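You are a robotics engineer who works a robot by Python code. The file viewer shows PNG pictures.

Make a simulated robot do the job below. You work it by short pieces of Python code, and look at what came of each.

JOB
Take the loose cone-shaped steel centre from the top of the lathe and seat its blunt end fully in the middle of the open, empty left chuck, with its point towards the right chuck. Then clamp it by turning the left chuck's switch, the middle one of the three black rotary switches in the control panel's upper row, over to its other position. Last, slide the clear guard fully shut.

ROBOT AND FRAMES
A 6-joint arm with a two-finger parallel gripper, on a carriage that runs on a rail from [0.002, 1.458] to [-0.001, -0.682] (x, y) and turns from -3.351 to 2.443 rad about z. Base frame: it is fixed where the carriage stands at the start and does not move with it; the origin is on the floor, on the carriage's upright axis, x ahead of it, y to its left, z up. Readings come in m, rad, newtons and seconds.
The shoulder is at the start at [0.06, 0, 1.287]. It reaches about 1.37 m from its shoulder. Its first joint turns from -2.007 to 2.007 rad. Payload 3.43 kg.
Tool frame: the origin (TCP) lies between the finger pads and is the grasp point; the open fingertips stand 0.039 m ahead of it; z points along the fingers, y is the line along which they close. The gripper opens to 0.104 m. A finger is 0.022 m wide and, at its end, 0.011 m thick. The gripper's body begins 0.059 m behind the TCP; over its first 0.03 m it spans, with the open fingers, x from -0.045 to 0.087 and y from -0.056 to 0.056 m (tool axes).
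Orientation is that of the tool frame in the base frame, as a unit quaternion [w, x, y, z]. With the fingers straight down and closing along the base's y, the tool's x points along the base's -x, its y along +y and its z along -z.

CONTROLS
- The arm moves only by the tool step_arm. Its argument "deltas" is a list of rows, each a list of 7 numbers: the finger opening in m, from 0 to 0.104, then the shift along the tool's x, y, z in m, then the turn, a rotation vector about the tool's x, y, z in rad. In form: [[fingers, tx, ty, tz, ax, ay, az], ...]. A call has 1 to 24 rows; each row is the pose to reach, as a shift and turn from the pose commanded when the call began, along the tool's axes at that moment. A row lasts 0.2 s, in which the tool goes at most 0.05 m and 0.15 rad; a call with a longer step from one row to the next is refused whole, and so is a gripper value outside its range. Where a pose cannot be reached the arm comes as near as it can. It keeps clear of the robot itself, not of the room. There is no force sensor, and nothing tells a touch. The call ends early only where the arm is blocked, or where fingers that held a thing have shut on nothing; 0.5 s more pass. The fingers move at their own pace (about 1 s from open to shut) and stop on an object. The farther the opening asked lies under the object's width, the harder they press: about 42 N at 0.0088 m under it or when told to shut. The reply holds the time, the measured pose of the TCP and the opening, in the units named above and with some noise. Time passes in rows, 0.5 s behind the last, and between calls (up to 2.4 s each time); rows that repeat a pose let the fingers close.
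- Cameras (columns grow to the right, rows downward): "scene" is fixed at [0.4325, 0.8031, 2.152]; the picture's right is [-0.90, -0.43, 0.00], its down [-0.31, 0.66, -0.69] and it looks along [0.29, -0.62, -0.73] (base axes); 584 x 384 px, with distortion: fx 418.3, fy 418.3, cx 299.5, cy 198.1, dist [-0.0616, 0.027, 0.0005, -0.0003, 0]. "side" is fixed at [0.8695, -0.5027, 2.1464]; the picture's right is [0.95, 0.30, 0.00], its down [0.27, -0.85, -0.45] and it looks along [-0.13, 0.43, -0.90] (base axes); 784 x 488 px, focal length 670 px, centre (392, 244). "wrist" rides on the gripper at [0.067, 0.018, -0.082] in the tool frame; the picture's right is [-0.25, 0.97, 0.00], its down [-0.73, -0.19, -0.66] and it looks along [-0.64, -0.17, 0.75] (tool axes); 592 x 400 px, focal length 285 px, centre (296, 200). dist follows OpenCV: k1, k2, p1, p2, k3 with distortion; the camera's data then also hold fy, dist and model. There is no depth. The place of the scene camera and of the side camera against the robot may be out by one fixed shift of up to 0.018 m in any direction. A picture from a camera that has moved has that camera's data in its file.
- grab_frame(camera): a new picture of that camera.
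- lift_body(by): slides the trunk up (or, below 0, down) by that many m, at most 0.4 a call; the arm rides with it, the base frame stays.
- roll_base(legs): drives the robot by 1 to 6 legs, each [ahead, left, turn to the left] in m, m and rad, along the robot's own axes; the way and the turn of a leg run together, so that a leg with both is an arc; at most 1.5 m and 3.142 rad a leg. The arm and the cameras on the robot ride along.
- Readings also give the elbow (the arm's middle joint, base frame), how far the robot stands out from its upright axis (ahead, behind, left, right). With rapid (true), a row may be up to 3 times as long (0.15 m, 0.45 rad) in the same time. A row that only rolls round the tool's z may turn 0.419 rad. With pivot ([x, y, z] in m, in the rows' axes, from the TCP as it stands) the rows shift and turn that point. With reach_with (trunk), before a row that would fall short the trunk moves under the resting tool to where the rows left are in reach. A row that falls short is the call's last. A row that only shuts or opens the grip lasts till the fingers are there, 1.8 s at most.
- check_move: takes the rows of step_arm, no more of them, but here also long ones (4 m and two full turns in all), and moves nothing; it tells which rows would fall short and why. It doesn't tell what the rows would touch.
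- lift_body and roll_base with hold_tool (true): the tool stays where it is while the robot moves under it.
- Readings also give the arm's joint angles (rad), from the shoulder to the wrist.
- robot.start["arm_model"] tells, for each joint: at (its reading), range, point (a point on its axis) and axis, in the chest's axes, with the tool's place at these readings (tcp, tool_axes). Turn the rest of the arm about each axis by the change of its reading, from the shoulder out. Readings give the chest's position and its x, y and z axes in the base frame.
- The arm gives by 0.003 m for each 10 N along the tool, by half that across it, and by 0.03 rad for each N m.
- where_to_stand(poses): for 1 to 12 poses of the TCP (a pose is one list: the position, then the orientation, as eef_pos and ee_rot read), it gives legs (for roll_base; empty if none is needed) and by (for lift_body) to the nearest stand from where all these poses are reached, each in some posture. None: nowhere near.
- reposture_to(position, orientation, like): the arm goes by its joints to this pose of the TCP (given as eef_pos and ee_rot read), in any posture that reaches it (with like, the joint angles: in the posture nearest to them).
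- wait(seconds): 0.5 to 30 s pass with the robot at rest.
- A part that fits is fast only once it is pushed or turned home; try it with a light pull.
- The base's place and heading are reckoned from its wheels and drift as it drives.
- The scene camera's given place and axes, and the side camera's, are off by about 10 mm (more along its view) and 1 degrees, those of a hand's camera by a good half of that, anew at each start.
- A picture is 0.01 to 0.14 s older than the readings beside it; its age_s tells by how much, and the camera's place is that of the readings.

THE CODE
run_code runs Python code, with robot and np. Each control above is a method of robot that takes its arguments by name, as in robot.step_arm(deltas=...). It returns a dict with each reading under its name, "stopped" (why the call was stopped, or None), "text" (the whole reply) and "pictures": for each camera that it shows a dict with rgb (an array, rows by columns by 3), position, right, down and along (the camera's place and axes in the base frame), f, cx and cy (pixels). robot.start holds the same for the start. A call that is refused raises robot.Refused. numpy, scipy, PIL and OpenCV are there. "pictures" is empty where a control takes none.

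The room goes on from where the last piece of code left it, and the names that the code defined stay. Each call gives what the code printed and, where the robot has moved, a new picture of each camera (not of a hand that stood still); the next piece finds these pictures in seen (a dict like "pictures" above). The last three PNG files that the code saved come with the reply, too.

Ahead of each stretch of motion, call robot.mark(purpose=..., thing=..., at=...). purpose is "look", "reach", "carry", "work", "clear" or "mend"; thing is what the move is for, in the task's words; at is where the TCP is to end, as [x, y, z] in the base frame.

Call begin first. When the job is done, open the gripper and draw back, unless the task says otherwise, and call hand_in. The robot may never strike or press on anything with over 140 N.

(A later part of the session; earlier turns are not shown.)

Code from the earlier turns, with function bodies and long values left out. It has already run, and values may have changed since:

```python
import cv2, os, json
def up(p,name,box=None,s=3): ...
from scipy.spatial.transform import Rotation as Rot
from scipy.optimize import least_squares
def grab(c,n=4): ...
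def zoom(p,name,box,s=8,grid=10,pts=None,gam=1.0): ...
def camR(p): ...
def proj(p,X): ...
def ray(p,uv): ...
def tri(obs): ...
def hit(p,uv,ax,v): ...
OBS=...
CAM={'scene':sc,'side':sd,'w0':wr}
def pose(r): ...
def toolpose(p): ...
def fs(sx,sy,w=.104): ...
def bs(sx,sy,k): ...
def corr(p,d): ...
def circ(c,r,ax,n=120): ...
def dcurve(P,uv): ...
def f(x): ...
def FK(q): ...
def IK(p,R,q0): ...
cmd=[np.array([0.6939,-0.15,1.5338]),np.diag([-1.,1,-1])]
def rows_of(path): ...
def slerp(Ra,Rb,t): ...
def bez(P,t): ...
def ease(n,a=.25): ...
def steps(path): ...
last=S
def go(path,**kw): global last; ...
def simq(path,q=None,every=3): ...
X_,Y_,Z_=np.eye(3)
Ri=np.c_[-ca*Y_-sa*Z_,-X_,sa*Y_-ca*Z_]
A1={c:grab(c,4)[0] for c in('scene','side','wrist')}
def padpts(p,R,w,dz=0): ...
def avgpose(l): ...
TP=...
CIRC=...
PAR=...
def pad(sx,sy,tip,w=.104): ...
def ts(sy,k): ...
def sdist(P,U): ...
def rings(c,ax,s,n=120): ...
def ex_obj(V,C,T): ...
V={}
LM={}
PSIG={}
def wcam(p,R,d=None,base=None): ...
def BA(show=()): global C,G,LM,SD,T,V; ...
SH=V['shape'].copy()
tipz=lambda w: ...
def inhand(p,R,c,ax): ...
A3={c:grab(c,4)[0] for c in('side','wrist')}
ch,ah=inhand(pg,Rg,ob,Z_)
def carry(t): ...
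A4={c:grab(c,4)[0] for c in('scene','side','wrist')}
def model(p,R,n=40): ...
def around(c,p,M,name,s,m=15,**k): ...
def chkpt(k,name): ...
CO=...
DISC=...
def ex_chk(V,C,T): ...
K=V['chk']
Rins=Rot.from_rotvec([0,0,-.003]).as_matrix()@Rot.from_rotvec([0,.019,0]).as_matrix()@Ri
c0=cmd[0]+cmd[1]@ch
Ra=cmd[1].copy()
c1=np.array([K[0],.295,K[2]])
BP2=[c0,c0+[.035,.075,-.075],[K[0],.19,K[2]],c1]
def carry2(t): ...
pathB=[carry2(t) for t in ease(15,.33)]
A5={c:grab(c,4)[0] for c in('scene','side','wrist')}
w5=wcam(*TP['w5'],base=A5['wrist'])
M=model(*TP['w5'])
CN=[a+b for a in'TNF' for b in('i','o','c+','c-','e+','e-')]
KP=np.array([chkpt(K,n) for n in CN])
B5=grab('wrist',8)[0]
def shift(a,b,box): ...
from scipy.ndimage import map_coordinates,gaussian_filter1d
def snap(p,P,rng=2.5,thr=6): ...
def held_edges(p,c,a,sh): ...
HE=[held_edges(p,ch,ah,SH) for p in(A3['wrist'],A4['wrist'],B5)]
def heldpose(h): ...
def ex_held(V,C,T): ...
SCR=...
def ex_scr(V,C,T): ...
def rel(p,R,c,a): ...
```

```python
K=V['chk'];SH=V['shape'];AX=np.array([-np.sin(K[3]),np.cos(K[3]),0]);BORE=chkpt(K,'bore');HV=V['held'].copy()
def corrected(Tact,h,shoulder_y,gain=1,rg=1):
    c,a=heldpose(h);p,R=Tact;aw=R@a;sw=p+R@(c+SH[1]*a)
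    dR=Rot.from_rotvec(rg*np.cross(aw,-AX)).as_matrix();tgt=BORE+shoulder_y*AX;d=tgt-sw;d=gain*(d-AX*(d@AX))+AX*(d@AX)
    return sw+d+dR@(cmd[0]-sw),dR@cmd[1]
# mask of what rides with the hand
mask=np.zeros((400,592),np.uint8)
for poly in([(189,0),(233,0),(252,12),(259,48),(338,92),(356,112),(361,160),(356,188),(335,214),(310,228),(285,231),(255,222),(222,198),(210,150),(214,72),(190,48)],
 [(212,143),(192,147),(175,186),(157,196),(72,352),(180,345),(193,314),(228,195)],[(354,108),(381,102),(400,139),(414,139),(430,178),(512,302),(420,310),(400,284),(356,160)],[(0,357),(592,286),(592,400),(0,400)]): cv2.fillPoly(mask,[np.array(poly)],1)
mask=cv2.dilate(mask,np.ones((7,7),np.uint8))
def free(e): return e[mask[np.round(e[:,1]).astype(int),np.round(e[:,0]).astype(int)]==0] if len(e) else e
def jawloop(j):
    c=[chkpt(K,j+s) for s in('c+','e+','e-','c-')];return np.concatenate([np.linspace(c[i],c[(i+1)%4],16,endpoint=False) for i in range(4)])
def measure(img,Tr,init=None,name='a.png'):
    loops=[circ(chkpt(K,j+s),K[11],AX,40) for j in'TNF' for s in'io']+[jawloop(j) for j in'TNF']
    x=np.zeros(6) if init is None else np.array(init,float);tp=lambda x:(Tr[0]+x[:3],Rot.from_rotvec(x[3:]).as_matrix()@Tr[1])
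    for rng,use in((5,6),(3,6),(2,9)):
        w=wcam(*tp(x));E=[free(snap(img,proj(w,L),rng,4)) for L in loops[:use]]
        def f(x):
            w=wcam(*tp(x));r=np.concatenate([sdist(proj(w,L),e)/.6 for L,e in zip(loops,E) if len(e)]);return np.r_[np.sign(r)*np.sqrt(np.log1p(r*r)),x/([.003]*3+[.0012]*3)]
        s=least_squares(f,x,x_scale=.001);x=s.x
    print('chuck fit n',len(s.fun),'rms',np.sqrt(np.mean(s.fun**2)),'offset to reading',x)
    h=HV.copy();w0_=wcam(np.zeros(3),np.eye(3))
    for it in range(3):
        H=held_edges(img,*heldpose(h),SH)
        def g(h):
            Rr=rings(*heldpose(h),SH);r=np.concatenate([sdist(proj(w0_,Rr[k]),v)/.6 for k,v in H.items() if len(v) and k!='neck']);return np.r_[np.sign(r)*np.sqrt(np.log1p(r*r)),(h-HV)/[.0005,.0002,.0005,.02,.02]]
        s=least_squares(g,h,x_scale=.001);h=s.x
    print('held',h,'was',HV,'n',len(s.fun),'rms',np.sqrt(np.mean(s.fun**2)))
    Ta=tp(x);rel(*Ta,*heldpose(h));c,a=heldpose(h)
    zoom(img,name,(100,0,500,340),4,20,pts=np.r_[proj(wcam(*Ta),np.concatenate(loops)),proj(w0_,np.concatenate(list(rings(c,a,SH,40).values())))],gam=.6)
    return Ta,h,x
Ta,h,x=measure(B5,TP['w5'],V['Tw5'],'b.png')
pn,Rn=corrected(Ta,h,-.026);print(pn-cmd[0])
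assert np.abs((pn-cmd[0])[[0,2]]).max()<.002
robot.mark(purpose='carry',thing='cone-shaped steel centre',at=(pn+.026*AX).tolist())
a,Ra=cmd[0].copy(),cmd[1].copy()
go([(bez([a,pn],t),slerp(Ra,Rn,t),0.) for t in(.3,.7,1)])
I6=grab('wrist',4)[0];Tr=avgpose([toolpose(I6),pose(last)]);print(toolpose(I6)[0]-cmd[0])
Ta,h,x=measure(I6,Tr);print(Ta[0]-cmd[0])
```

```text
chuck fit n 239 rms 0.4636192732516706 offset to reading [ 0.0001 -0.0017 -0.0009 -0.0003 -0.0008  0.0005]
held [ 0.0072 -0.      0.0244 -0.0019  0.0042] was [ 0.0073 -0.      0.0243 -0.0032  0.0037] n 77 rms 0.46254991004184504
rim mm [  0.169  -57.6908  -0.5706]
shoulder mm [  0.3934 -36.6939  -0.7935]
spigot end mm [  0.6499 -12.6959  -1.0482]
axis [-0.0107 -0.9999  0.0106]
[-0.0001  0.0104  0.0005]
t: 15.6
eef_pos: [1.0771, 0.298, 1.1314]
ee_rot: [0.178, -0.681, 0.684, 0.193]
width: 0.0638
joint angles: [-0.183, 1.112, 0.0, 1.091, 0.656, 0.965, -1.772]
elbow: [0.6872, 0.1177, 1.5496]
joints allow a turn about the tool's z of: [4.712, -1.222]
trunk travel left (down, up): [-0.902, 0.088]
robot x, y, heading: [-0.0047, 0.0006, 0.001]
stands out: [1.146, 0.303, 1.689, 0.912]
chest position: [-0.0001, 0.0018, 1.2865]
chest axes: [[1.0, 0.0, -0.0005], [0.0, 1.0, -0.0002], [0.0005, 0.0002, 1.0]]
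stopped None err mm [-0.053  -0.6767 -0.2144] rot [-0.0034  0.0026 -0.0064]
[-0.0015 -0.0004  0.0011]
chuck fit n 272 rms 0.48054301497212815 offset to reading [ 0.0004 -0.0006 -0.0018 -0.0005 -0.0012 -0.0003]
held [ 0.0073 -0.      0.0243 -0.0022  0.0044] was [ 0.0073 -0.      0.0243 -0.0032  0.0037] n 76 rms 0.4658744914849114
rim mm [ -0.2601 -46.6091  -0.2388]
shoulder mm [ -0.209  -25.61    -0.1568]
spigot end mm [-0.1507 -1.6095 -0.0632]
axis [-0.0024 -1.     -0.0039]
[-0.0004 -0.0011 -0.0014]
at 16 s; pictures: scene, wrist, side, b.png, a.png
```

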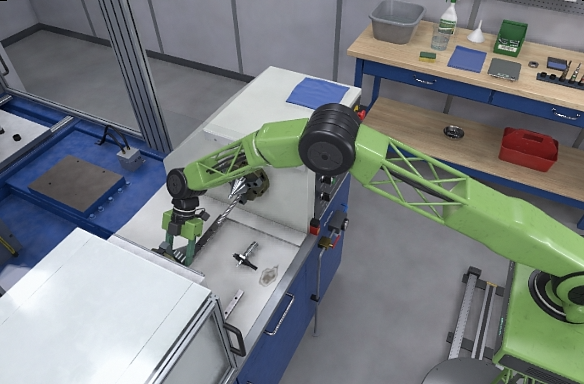

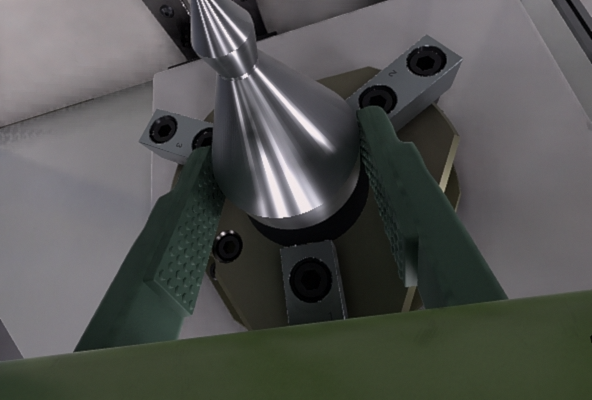

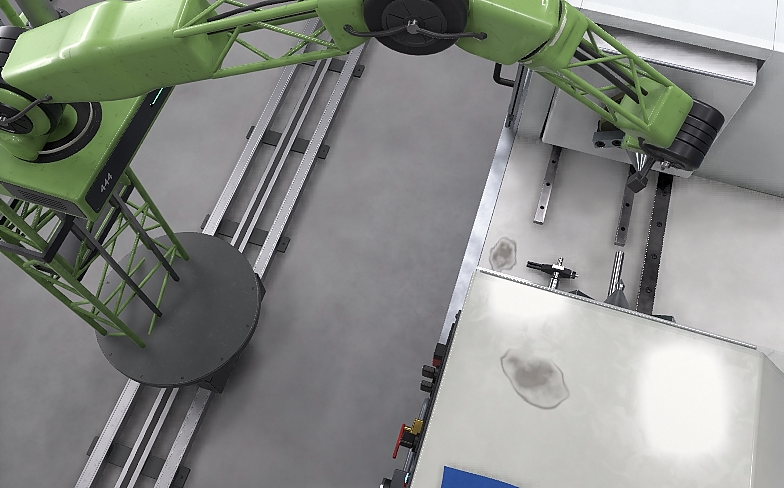

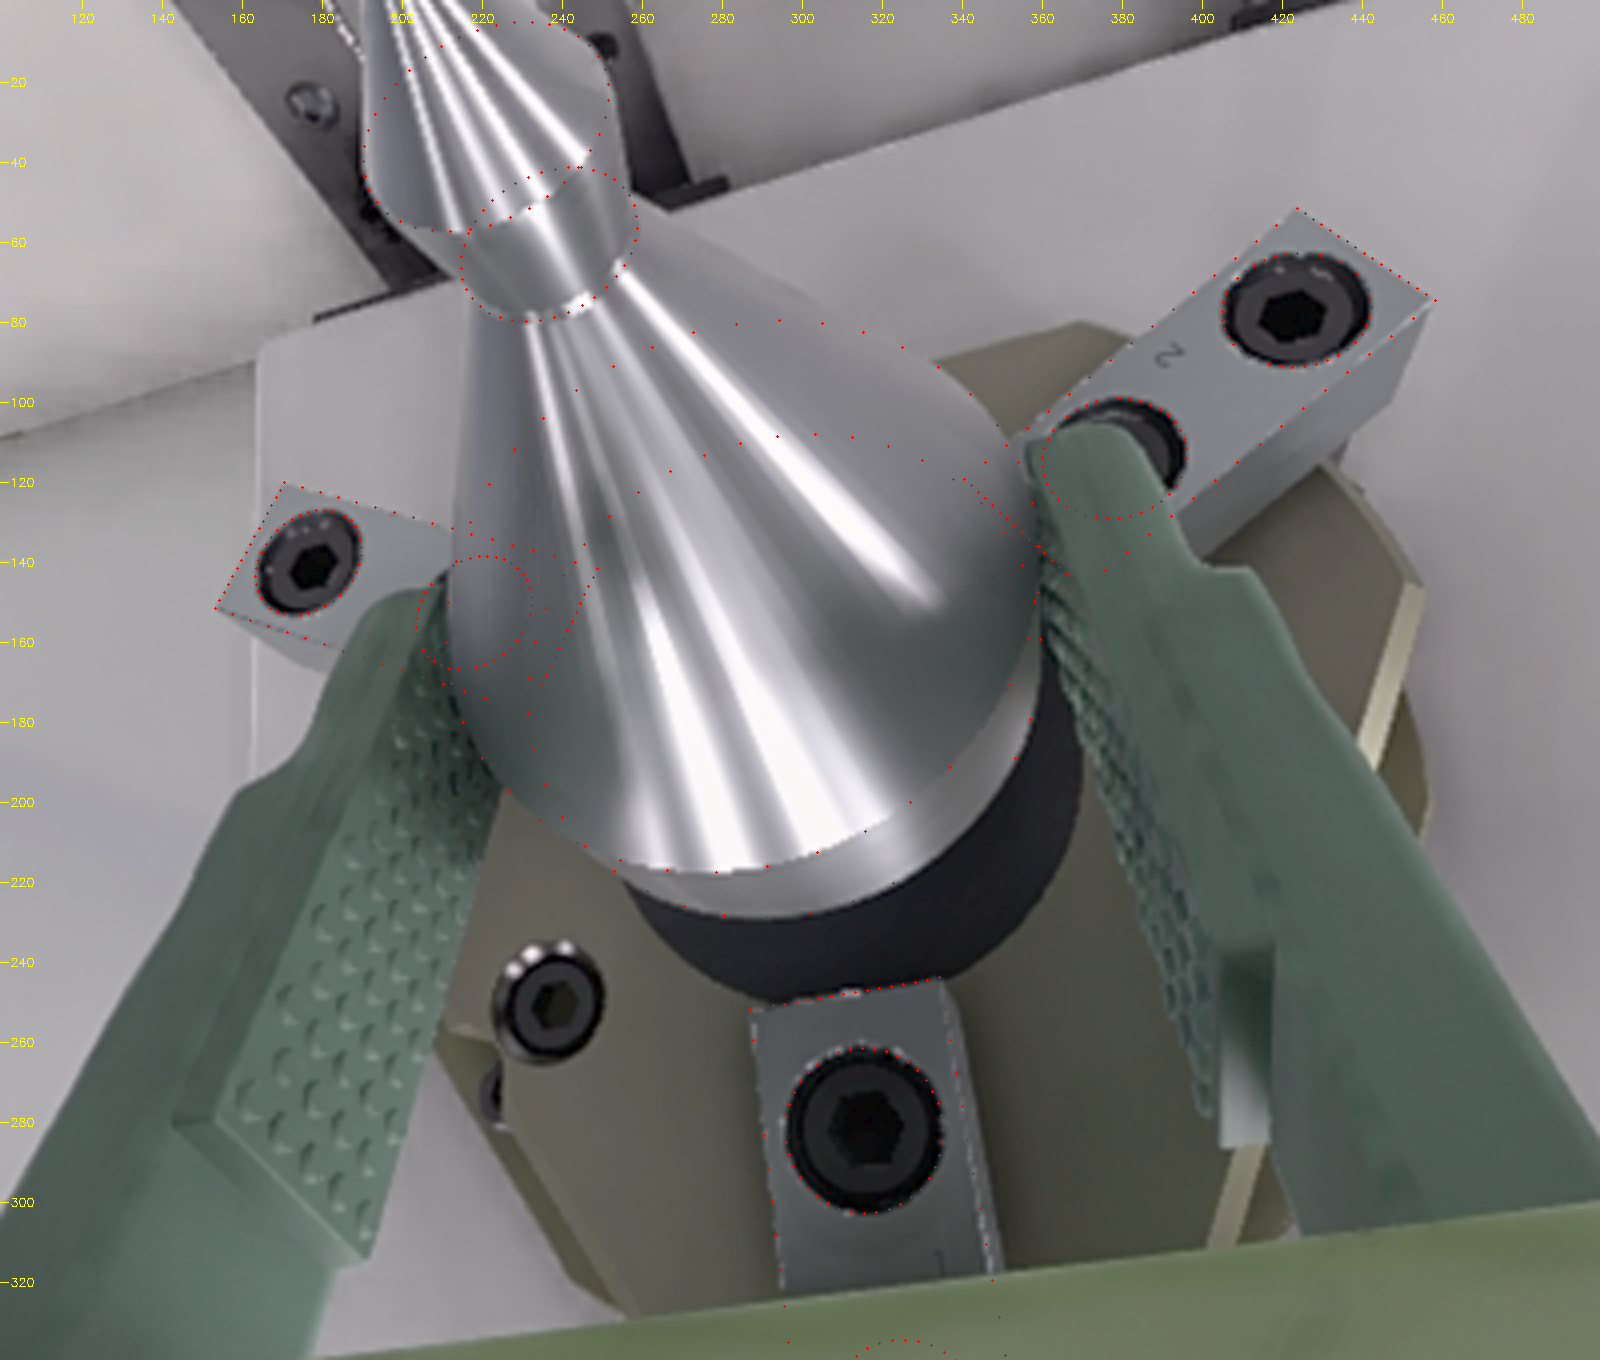

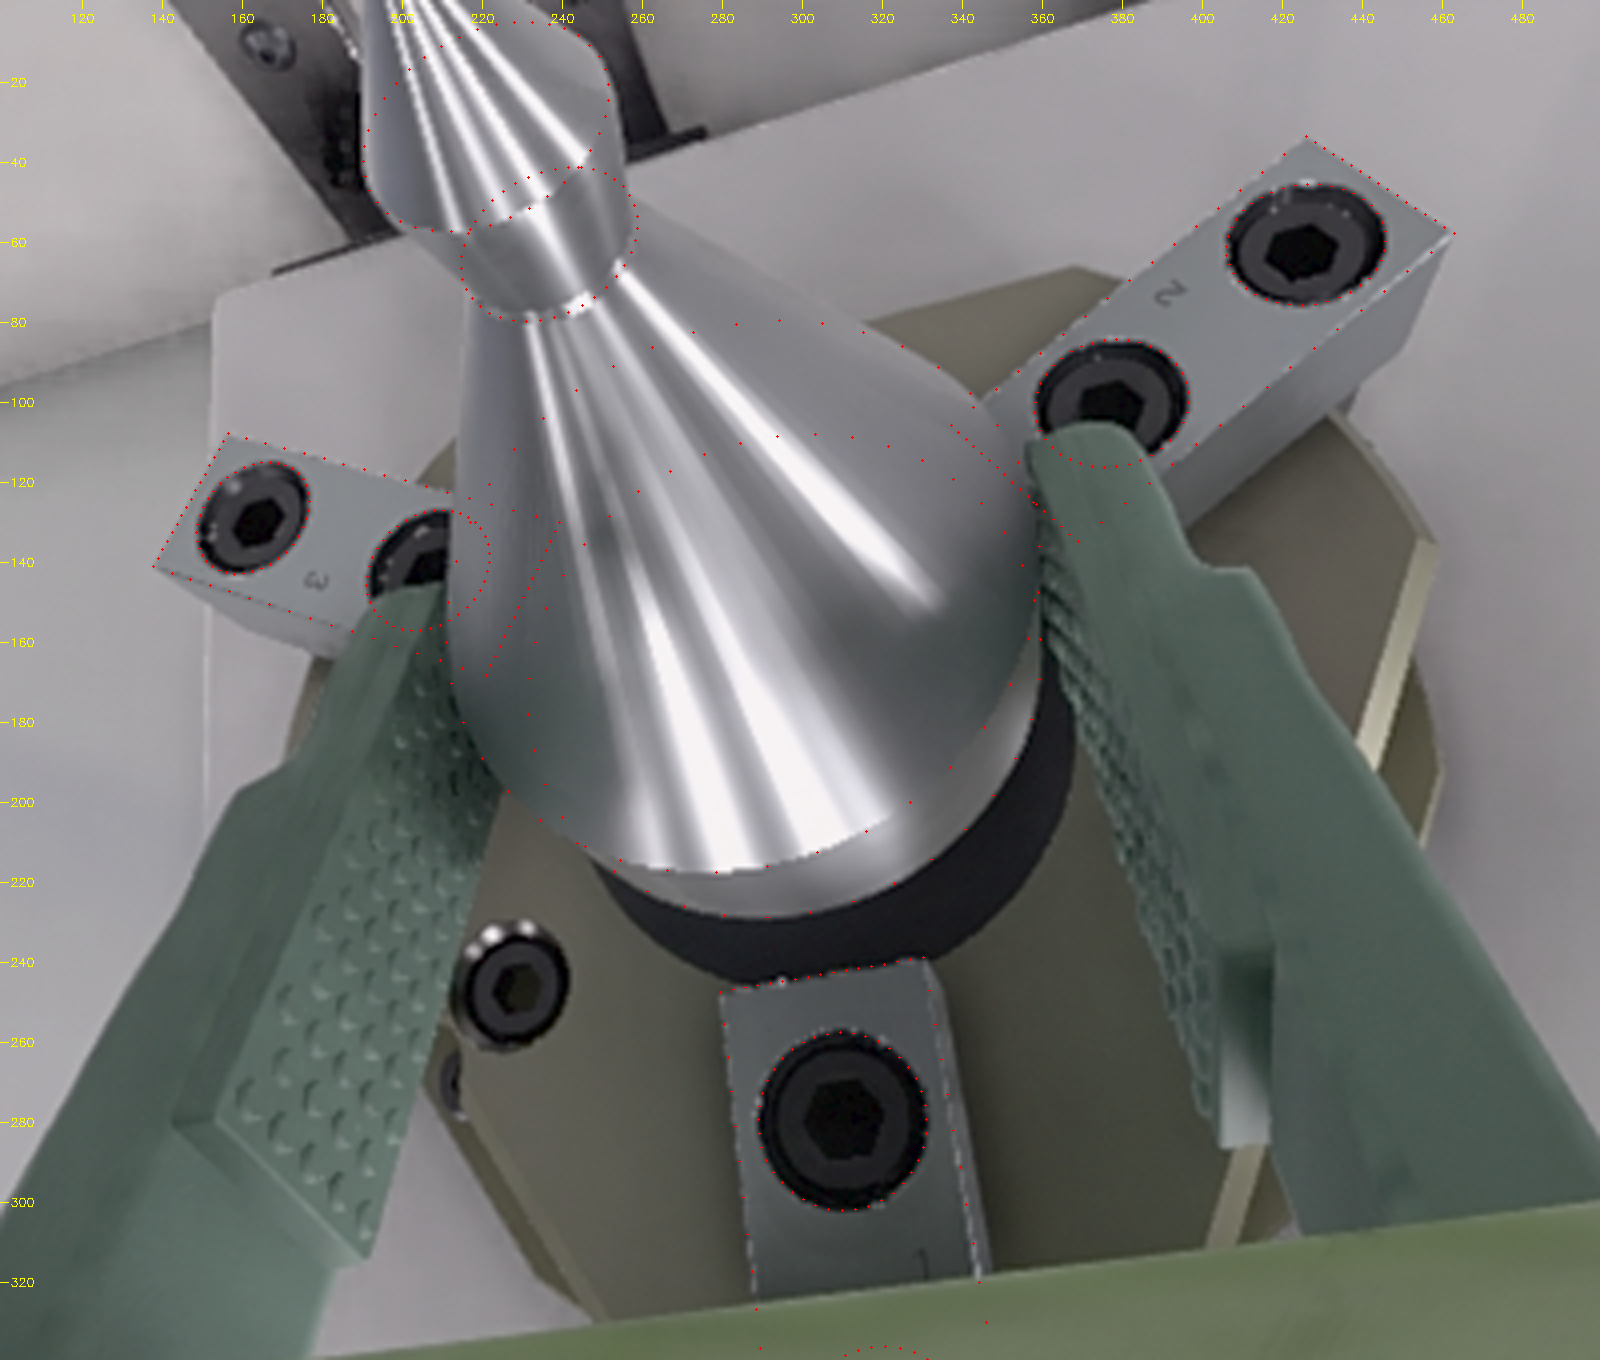

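```python
pn=cmd[0]+.011*AX+[.0002,0,.0003]
robot.mark(purpose='work',thing='seat the centre in the left chuck',at=(pn+.0146*AX).tolist())
a=cmd[0].copy()
go([(bez([a,pn],t),cmd[1],0.) for t in(.2,.45,.75,1)])
I7=grab('wrist',4)[0];Tr=avgpose([toolpose(I7),pose(last)]);print(toolpose(I7)[0]-cmd[0])
Ta,h,x=measure(I7,Tr,x);print(Ta[0]-cmd[0])
```

```text
t: 17.2
eef_pos: [1.0777, 0.3084, 1.132]
ee_rot: [-0.179, 0.683, -0.681, -0.193]
width: 0.0638
joint angles: [-0.194, 1.115, 0.0, 1.08, 0.656, 0.967, -1.768]
elbow: [0.6883, 0.1217, 1.5492]
joints allow a turn about the tool's z of: [4.712, -1.222]
trunk travel left (down, up): [-0.902, 0.088]
robot x, y, heading: [-0.0047, 0.0006, 0.001]
stands out: [1.146, 0.303, 1.689, 0.912]
chest position: [-0.0001, 0.0018, 1.2866]
chest axes: [[1.0, 0.0, -0.0005], [0.0, 1.0, -0.0002], [0.0005, 0.0002, 1.0]]
stopped None err mm [ 0.3341 -1.2767  0.0856] rot [-0.0016 -0.0006  0.0001]
[-0.0013  0.0005  0.0001]
chuck fit n 301 rms 0.5450686951431256 offset to reading [ 0.0001 -0.001  -0.001   0.0007 -0.001   0.0008]
held [ 0.0072 -0.      0.0244 -0.0021  0.0052] was [ 0.0073 -0.      0.0243 -0.0032  0.0037] n 80 rms 0.5001119599786842
rim mm [ -0.056  -35.7337   0.5445]
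shoulder mm [ -0.1501 -14.7351   0.6902]
spigot end mm [-0.2577  9.2648  0.8567]
axis [ 0.0045 -1.     -0.0069]
[-0.0004 -0.0014 -0.0009]
at 17 s; pictures: scene, wrist, side, a.png
```

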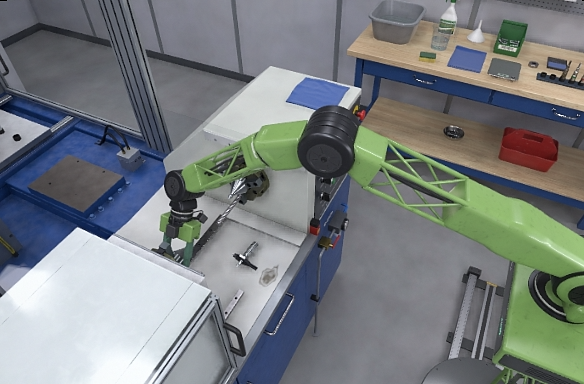

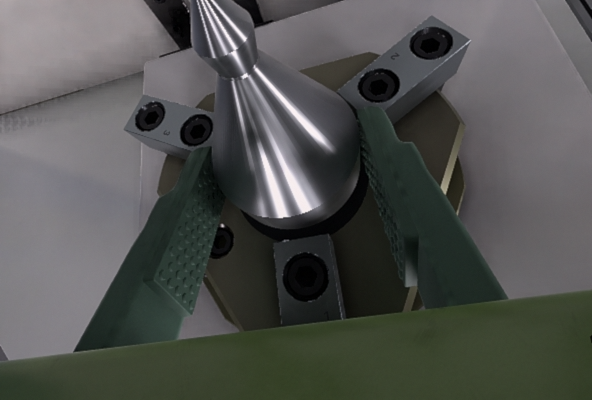

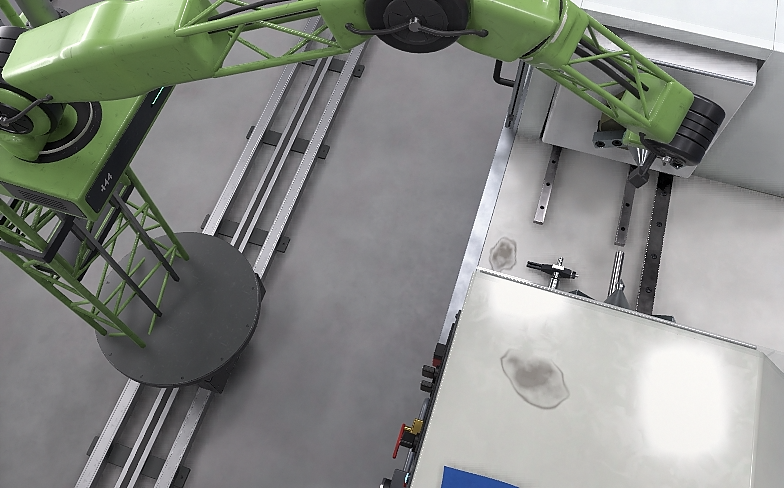

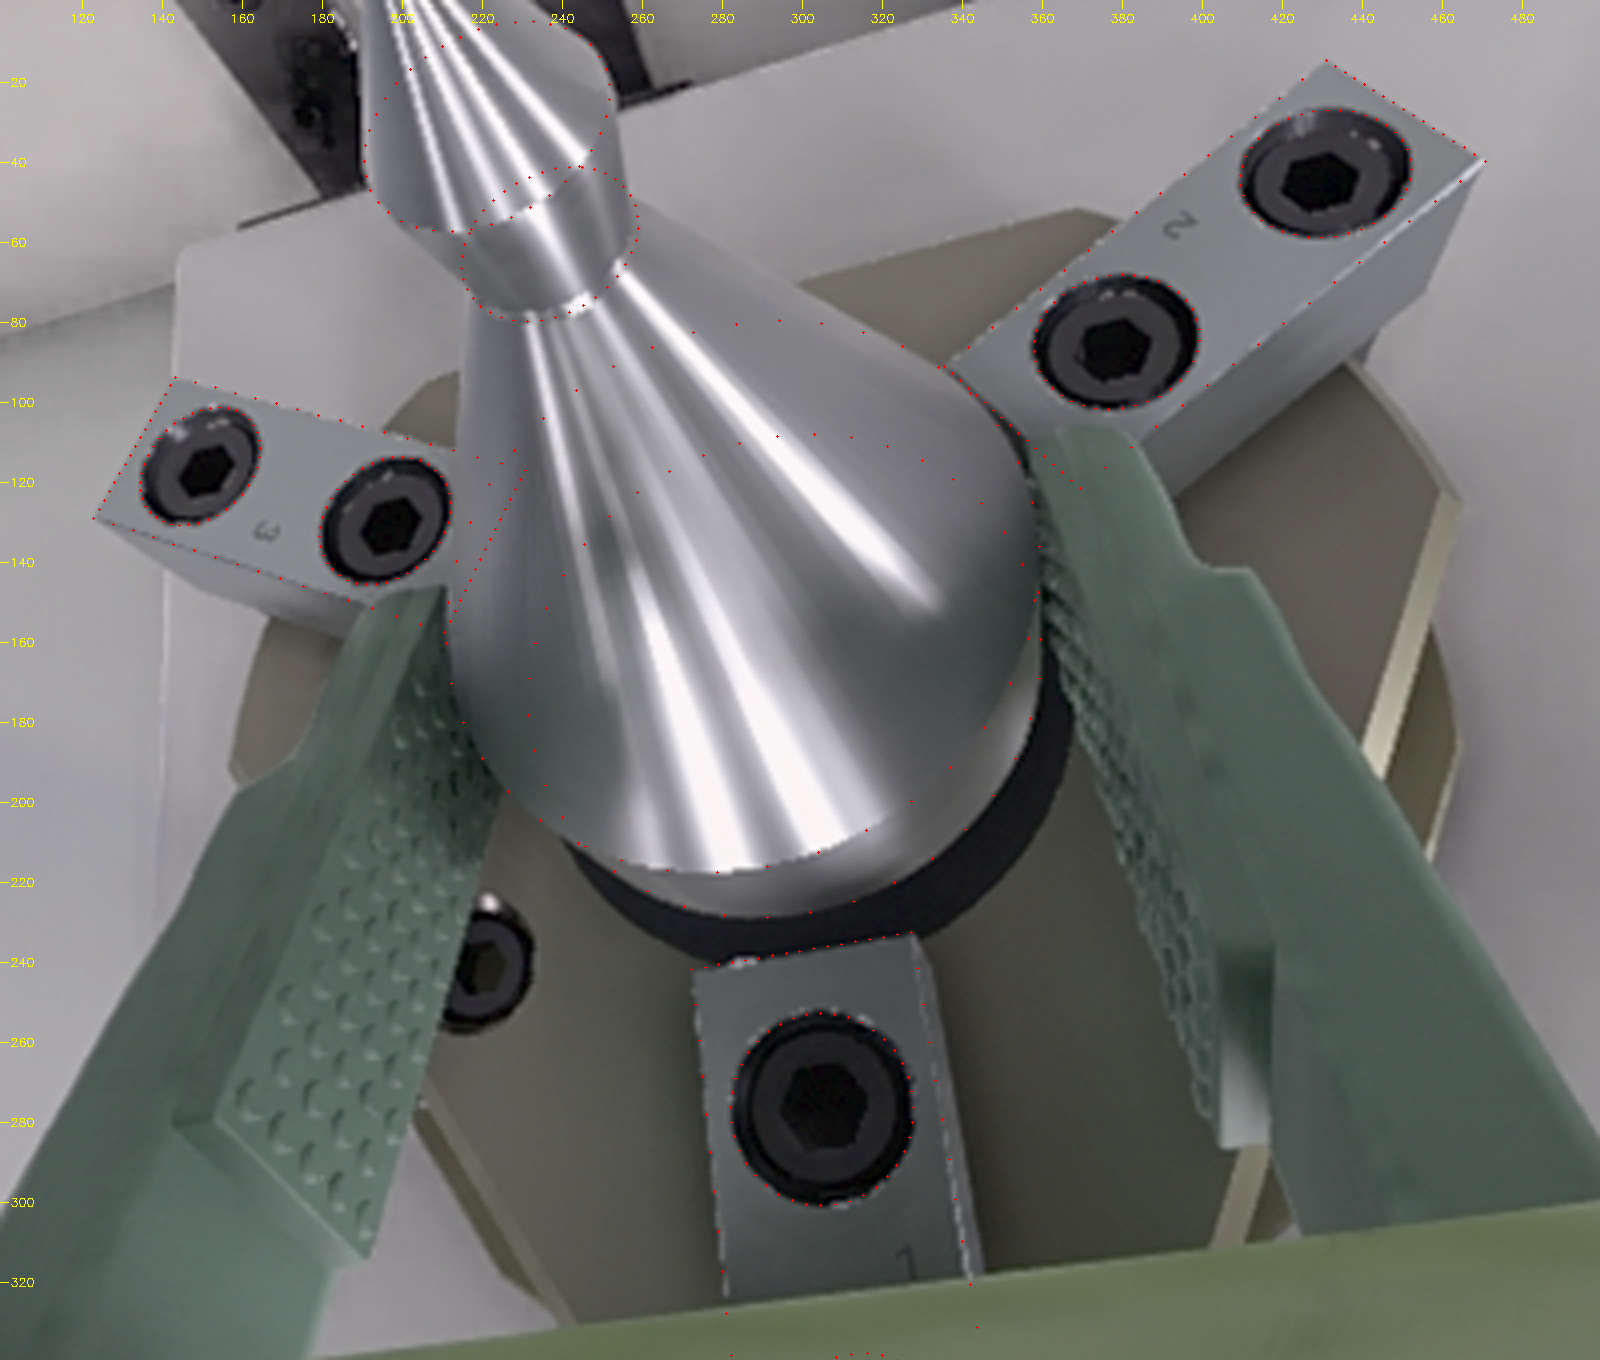

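```python
pn,Rn=corrected(Ta,h,.0028,gain=.5,rg=.6);print(pn-cmd[0])
robot.mark(purpose='work',thing='seat the centre in the left chuck',at=pn.tolist())
a,Ra=cmd[0].copy(),cmd[1].copy()
go([(bez([a,pn],t),slerp(Ra,Rn,t),0.) for t in(.17,.42,.65,.82,.93,1)])
I8=grab('wrist',4)[0];Tr=avgpose([toolpose(I8),pose(last)]);print(toolpose(I8)[0]-cmd[0])
Ta,h,x=measure(I8,Tr,x);print(Ta[0]-cmd[0])
```

```text
[ 0.      0.0176 -0.0002]
t: 18.4
eef_pos: [1.0782, 0.3242, 1.1315]
ee_rot: [0.176, -0.682, 0.684, 0.19]
width: 0.0638
joint angles: [-0.209, 1.121, 0.0, 1.065, 0.644, 0.965, -1.738]
elbow: [0.6868, 0.1331, 1.5457]
joints allow a turn about the tool's z of: [4.712, -1.222]
trunk travel left (down, up): [-0.902, 0.088]
robot x, y, heading: [-0.0047, 0.0005, 0.001]
stands out: [1.146, 0.303, 1.689, 0.912]
chest position: [-0.0001, 0.0013, 1.2865]
chest axes: [[1.0, -0.0007, -0.0005], [0.0007, 1.0, 0.0002], [0.0005, -0.0002, 1.0]]
stopped None err mm [ 0.8075 -3.1153 -0.1764] rot [-0.0065  0.0008 -0.0026]
[-0.0011 -0.0045  0.0003]
chuck fit n 316 rms 0.6090419648052011 offset to reading [ 0.0001 -0.0011 -0.001   0.0003 -0.002   0.002 ]
held [ 0.0072 -0.0001  0.0245 -0.0023  0.0049] was [ 0.0073 -0.      0.0243 -0.0032  0.0037] n 79 rms 0.5712952930744354
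rim mm [  0.3191 -21.7616   0.1171]
shoulder mm [ 0.2887 -0.7623  0.0705]
spigot end mm [ 0.2539 23.2383  0.0173]
axis [ 0.0014 -1.      0.0022]
[-0.0001 -0.0049 -0.001 ]
at 18 s; pictures: scene, wrist, side, a.png
```

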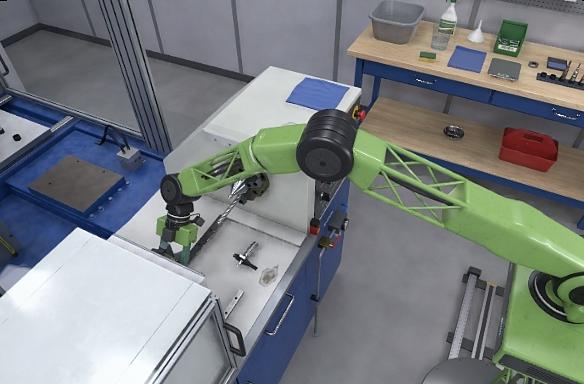

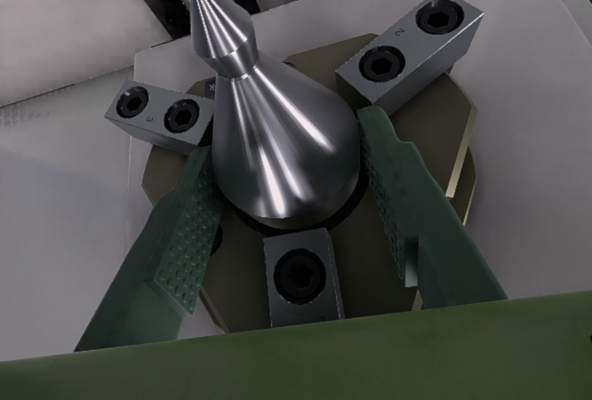

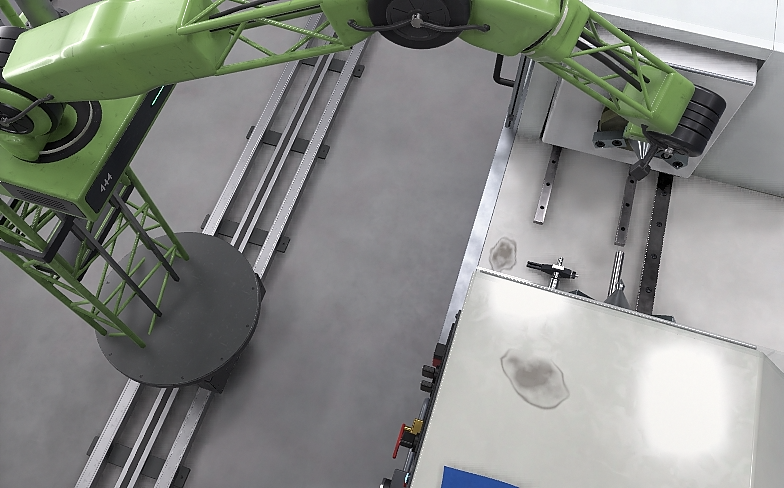

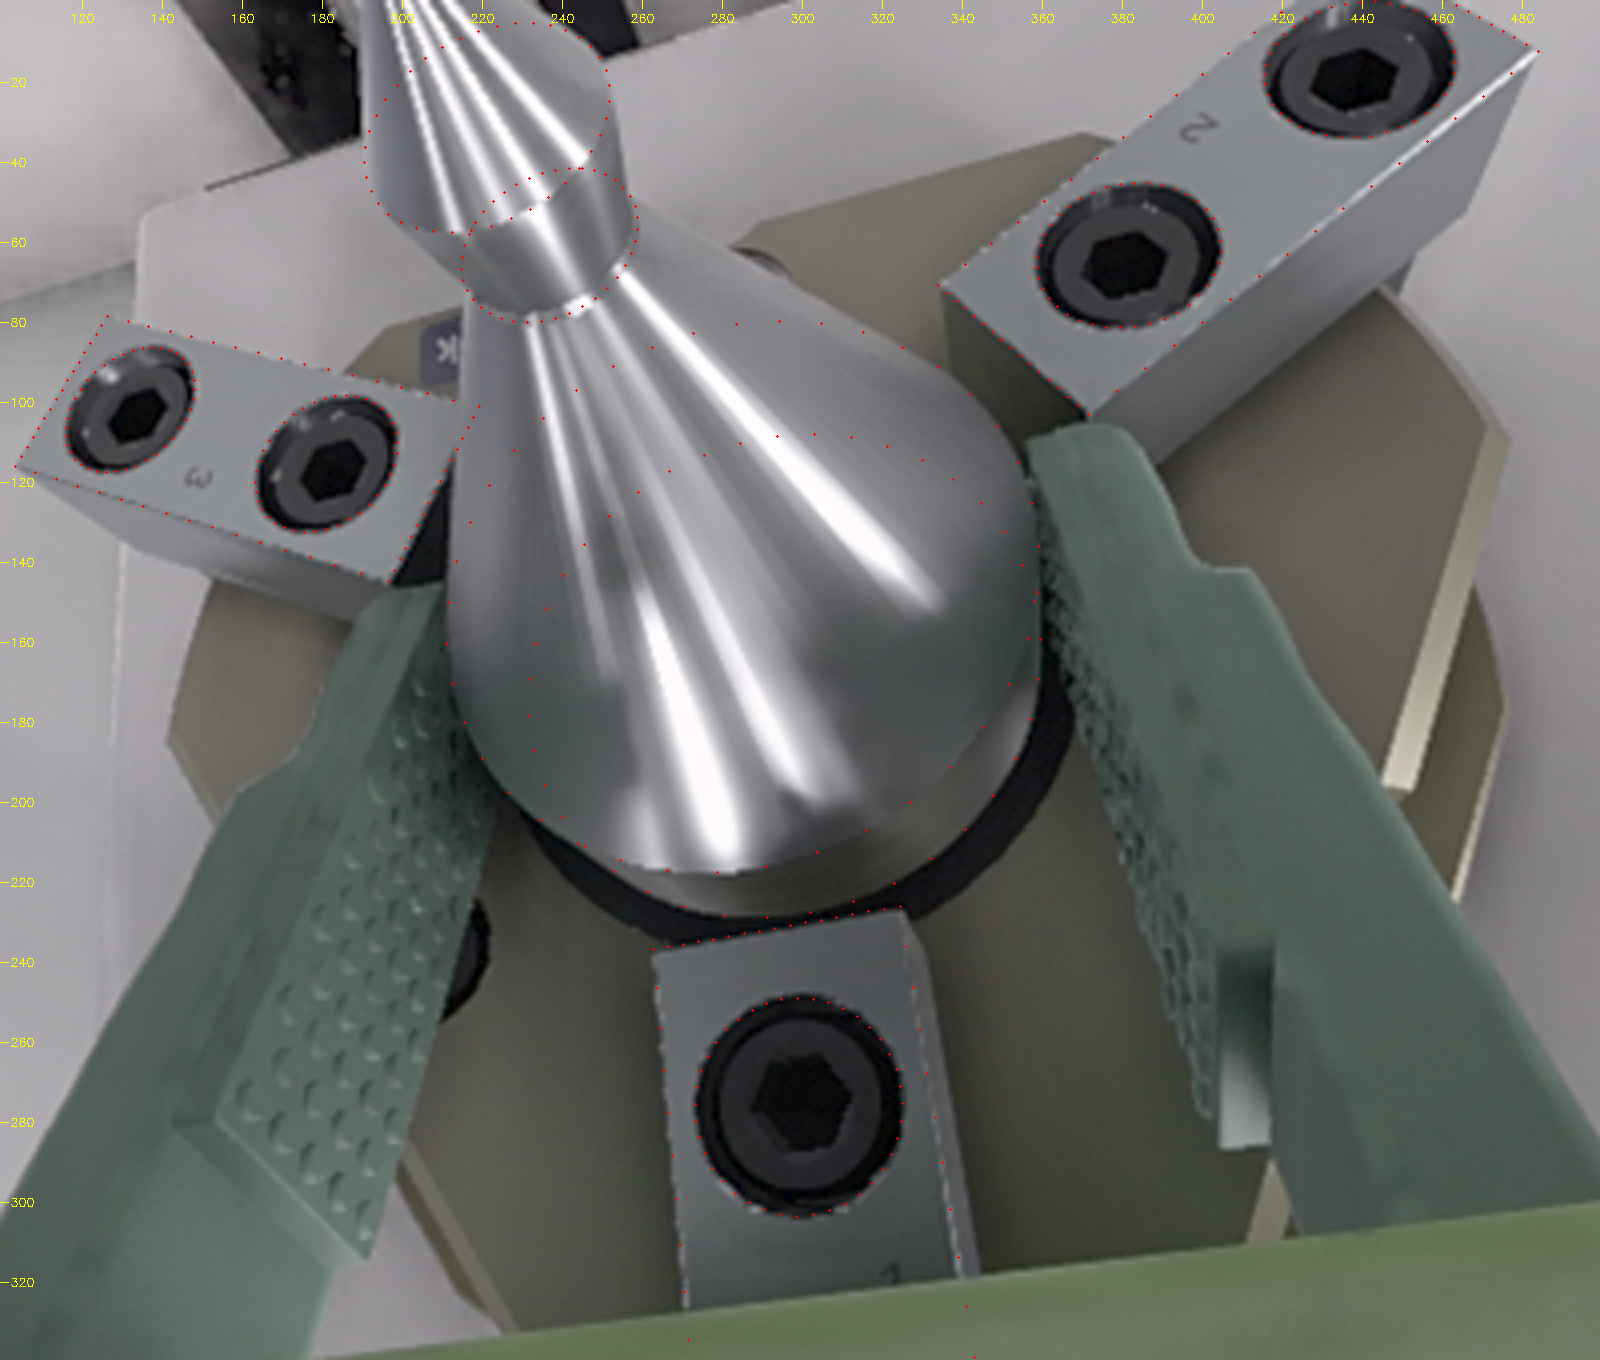

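```python
print(LM['rj'],LM['rj2'],LM['rtip'],LM['tip'][2]-V['obj'][2])
cr=np.array([1.0768,0,1.106])
for y in np.arange(-.038,-.029,.001):
    print(round(y,3),np.round(sdist(proj(C['w1'],circ(cr+y*Y_,SH[0],Y_)),np.array([(206,301.2),(215,300.2),(225,299.2)])),1),proj(C['w1'],cr+[-.010,y,.030]),proj(C['w1'],cr+[-.0214,y,.026]))
print(shift(I7,I8,(205,20,250,80)),shift(I6,I7,(205,20,250,80)))
p,R=Ta
for sy in(1,-1):
    for sx in(1,-1): print('finger corner',1e3*(p+R@[sx*.011,sy*.0385,tipz(.0638)]-BORE))
print('jaw corners',1e3*(chkpt(K,'Nc-')-BORE),1e3*(chkpt(K,'Fc+')-BORE))
zoom(A1['wrist'],'a.png',(170,260,300,320),12,gam=.6)
```

```text
[ 0.9902 -0.0316  1.1432] [ 1.0025 -0.0311  1.1597] [1.0755 0.0365 1.1079] 0.06842847443856903
-0.038 [3.  2.8 3. ] [[220.9582 294.0841]] [[231.9824 292.6643]]
-0.037 [2.1 2.  2.2] [[220.9953 295.0207]] [[232.0309 293.594 ]]
-0.036 [1.3 1.2 1.4] [[221.0326 295.9592]] [[232.0794 294.5257]]
-0.035 [0.5 0.4 0.6] [[221.0699 296.8997]] [[232.1281 295.4593]]
-0.034 [-0.3 -0.4 -0.2] [[221.1073 297.8422]] [[232.1768 296.3948]]
-0.033 [-0.2 -0.6 -0.9] [[221.1448 298.7867]] [[232.2257 297.3323]]
-0.032 [0.7 0.4 0. ] [[221.1823 299.7332]] [[232.2747 298.2718]]
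-0.031 [1.6 1.3 1. ] [[221.22   300.6816]] [[232.3237 299.2133]]
-0.03 [2.6 2.3 1.9] [[221.2577 301.6321]] [[232.3729 300.1567]]
[0.0224 0.252 ] [-0.0021  0.0586]
finger corner [-38.4136 -21.6793  -7.3527]
finger corner [-38.3176  -2.6277   3.6485]
finger corner [ 38.5734 -21.2823  -8.7122]
finger corner [38.6694 -2.2306  2.289 ]
jaw corners [-38.7626 -21.882   -7.9159] [ 38.3611 -21.9724  -9.4689]
at 18 s; pictures: a.png
```

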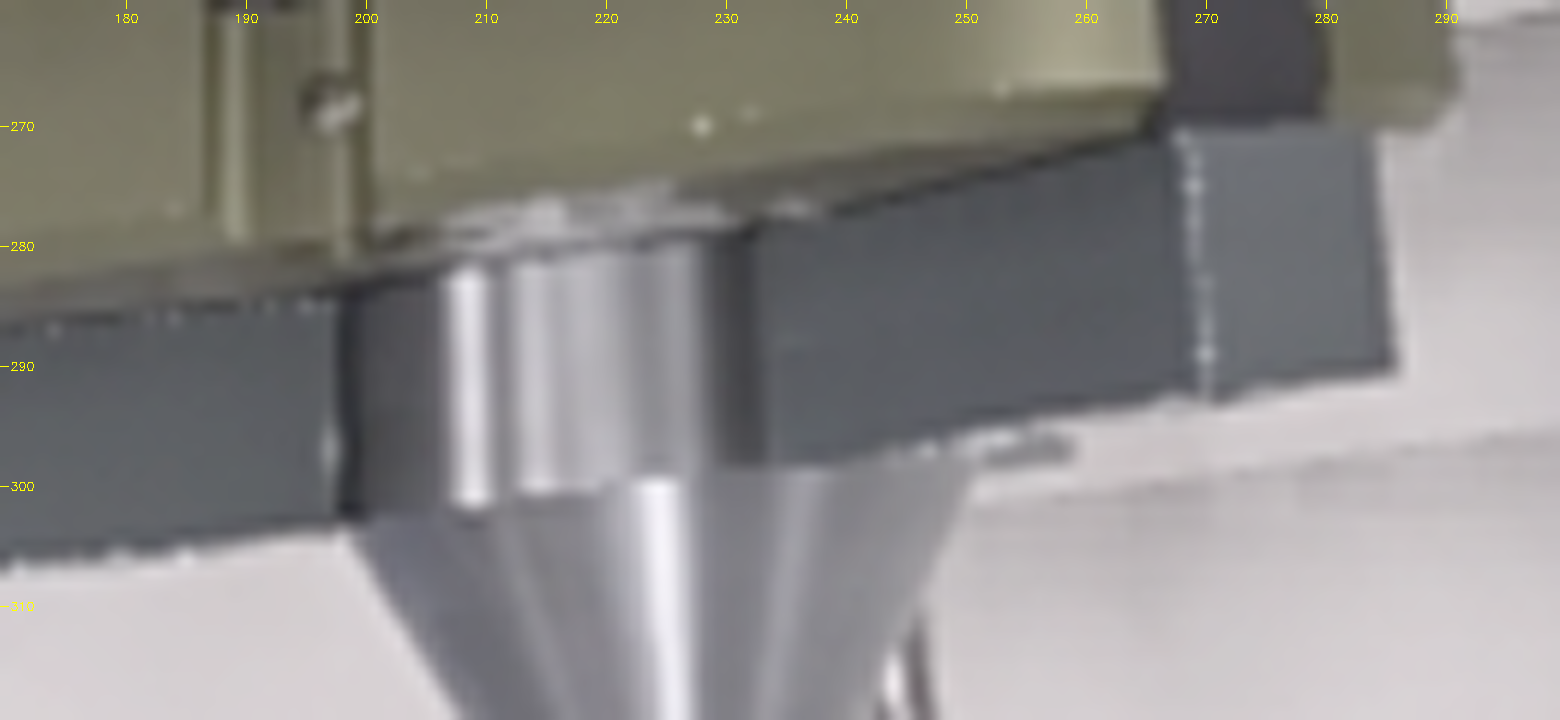

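```python
Tseat,hseat=Ta,h
a,Ra=cmd[0].copy(),cmd[1].copy();b=a-.0028*AX+[0,0,.0003];zt_=Ra[:,2]
robot.mark(purpose='clear',thing='cone-shaped steel centre',at=(b-.022*zt_).tolist())
go([(b,Ra,0.),(b,Ra,.069),(b-.003*zt_,Ra,.069),(b-.012*zt_,Ra,.069),(b-.022*zt_,Ra,.069)])
I9=grab('wrist',6)[0];Tr=avgpose([toolpose(I9),pose(last)]);print(toolpose(I9)[0]-cmd[0])
def fitchuck(img,Tr,init=None,K=None,rngs=((5,6),(3,6),(2,9))):
    K=V['chk'] if K is None else K
    loops=[circ(chkpt(K,j+s),K[11],AX,40) for j in'TNF' for s in'io']+[jawloop(j) for j in'TNF']
    x=np.zeros(6) if init is None else np.array(init,float);tp=lambda x:(Tr[0]+x[:3],Rot.from_rotvec(x[3:]).as_matrix()@Tr[1])
    for rng,use in rngs:
        w=wcam(*tp(x));E=[free(snap(img,proj(w,L),rng,4)) for L in loops[:use]]
        def f(x):
            w=wcam(*tp(x));r=np.concatenate([sdist(proj(w,L),e)/.6 for L,e in zip(loops,E) if len(e)]);return np.r_[np.sign(r)*np.sqrt(np.log1p(r*r)),x/([.003]*3+[.0012]*3)]
        s=least_squares(f,x,x_scale=.001);x=s.x
    print('chuck fit n',len(s.fun),'rms',np.sqrt(np.mean(s.fun**2)),x);return tp(x),np.concatenate(loops)
mask=np.zeros((400,592),np.uint8)
for poly in([(208,143),(187,147),(170,186),(151,196),(60,354),(176,345),(188,314),(226,183)],[(359,106),(386,100),(405,136),(421,136),(437,176),(524,300),(428,310),(407,282),(361,155)],[(0,357),(592,286),(592,400),(0,400)]): cv2.fillPoly(mask,[np.array(poly)],1)
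mask=cv2.dilate(mask,np.ones((7,7),np.uint8))
T9,L=fitchuck(I9,Tr,x);w9=wcam(*T9)
c,a_=heldpose(hseat);cs,as_=Tseat[0]+Tseat[1]@c,Tseat[1]@a_
zoom(I9,'a.png',(100,0,500,340),4,20,pts=proj(w9,np.r_[L,np.concatenate(list(rings(cs,as_,SH,40).values()))]),gam=.6)
```

```text
t: 20.0
eef_pos: [1.0775, 0.3136, 1.1515]
ee_rot: [0.178, -0.681, 0.683, 0.195]
width: 0.0684
joint angles: [-0.197, 1.101, 0.0, 1.07, 0.646, 0.988, -1.74]
elbow: [0.6837, 0.1254, 1.5561]
joints allow a turn about the tool's z of: [4.712, -1.222]
trunk travel left (down, up): [-0.902, 0.088]
robot x, y, heading: [-0.0047, 0.0006, 0.001]
stands out: [1.146, 0.303, 1.689, 0.912]
chest position: [-0.0004, -0.0002, 1.2868]
chest axes: [[1.0, 0.0001, 0.0], [-0.0001, 1.0, 0.0], [0.0, 0.0, 1.0]]
stopped None err mm [-0.3066  0.2054  0.5458] rot [ 0.0038  0.005  -0.0016]
[-0.0008  0.0005  0.0006]
chuck fit n 346 rms 0.5515924537022061 [-0.0004 -0.001  -0.0008 -0.0004 -0.0012  0.0008]
at 20 s; pictures: scene, wrist, side, a.png
```

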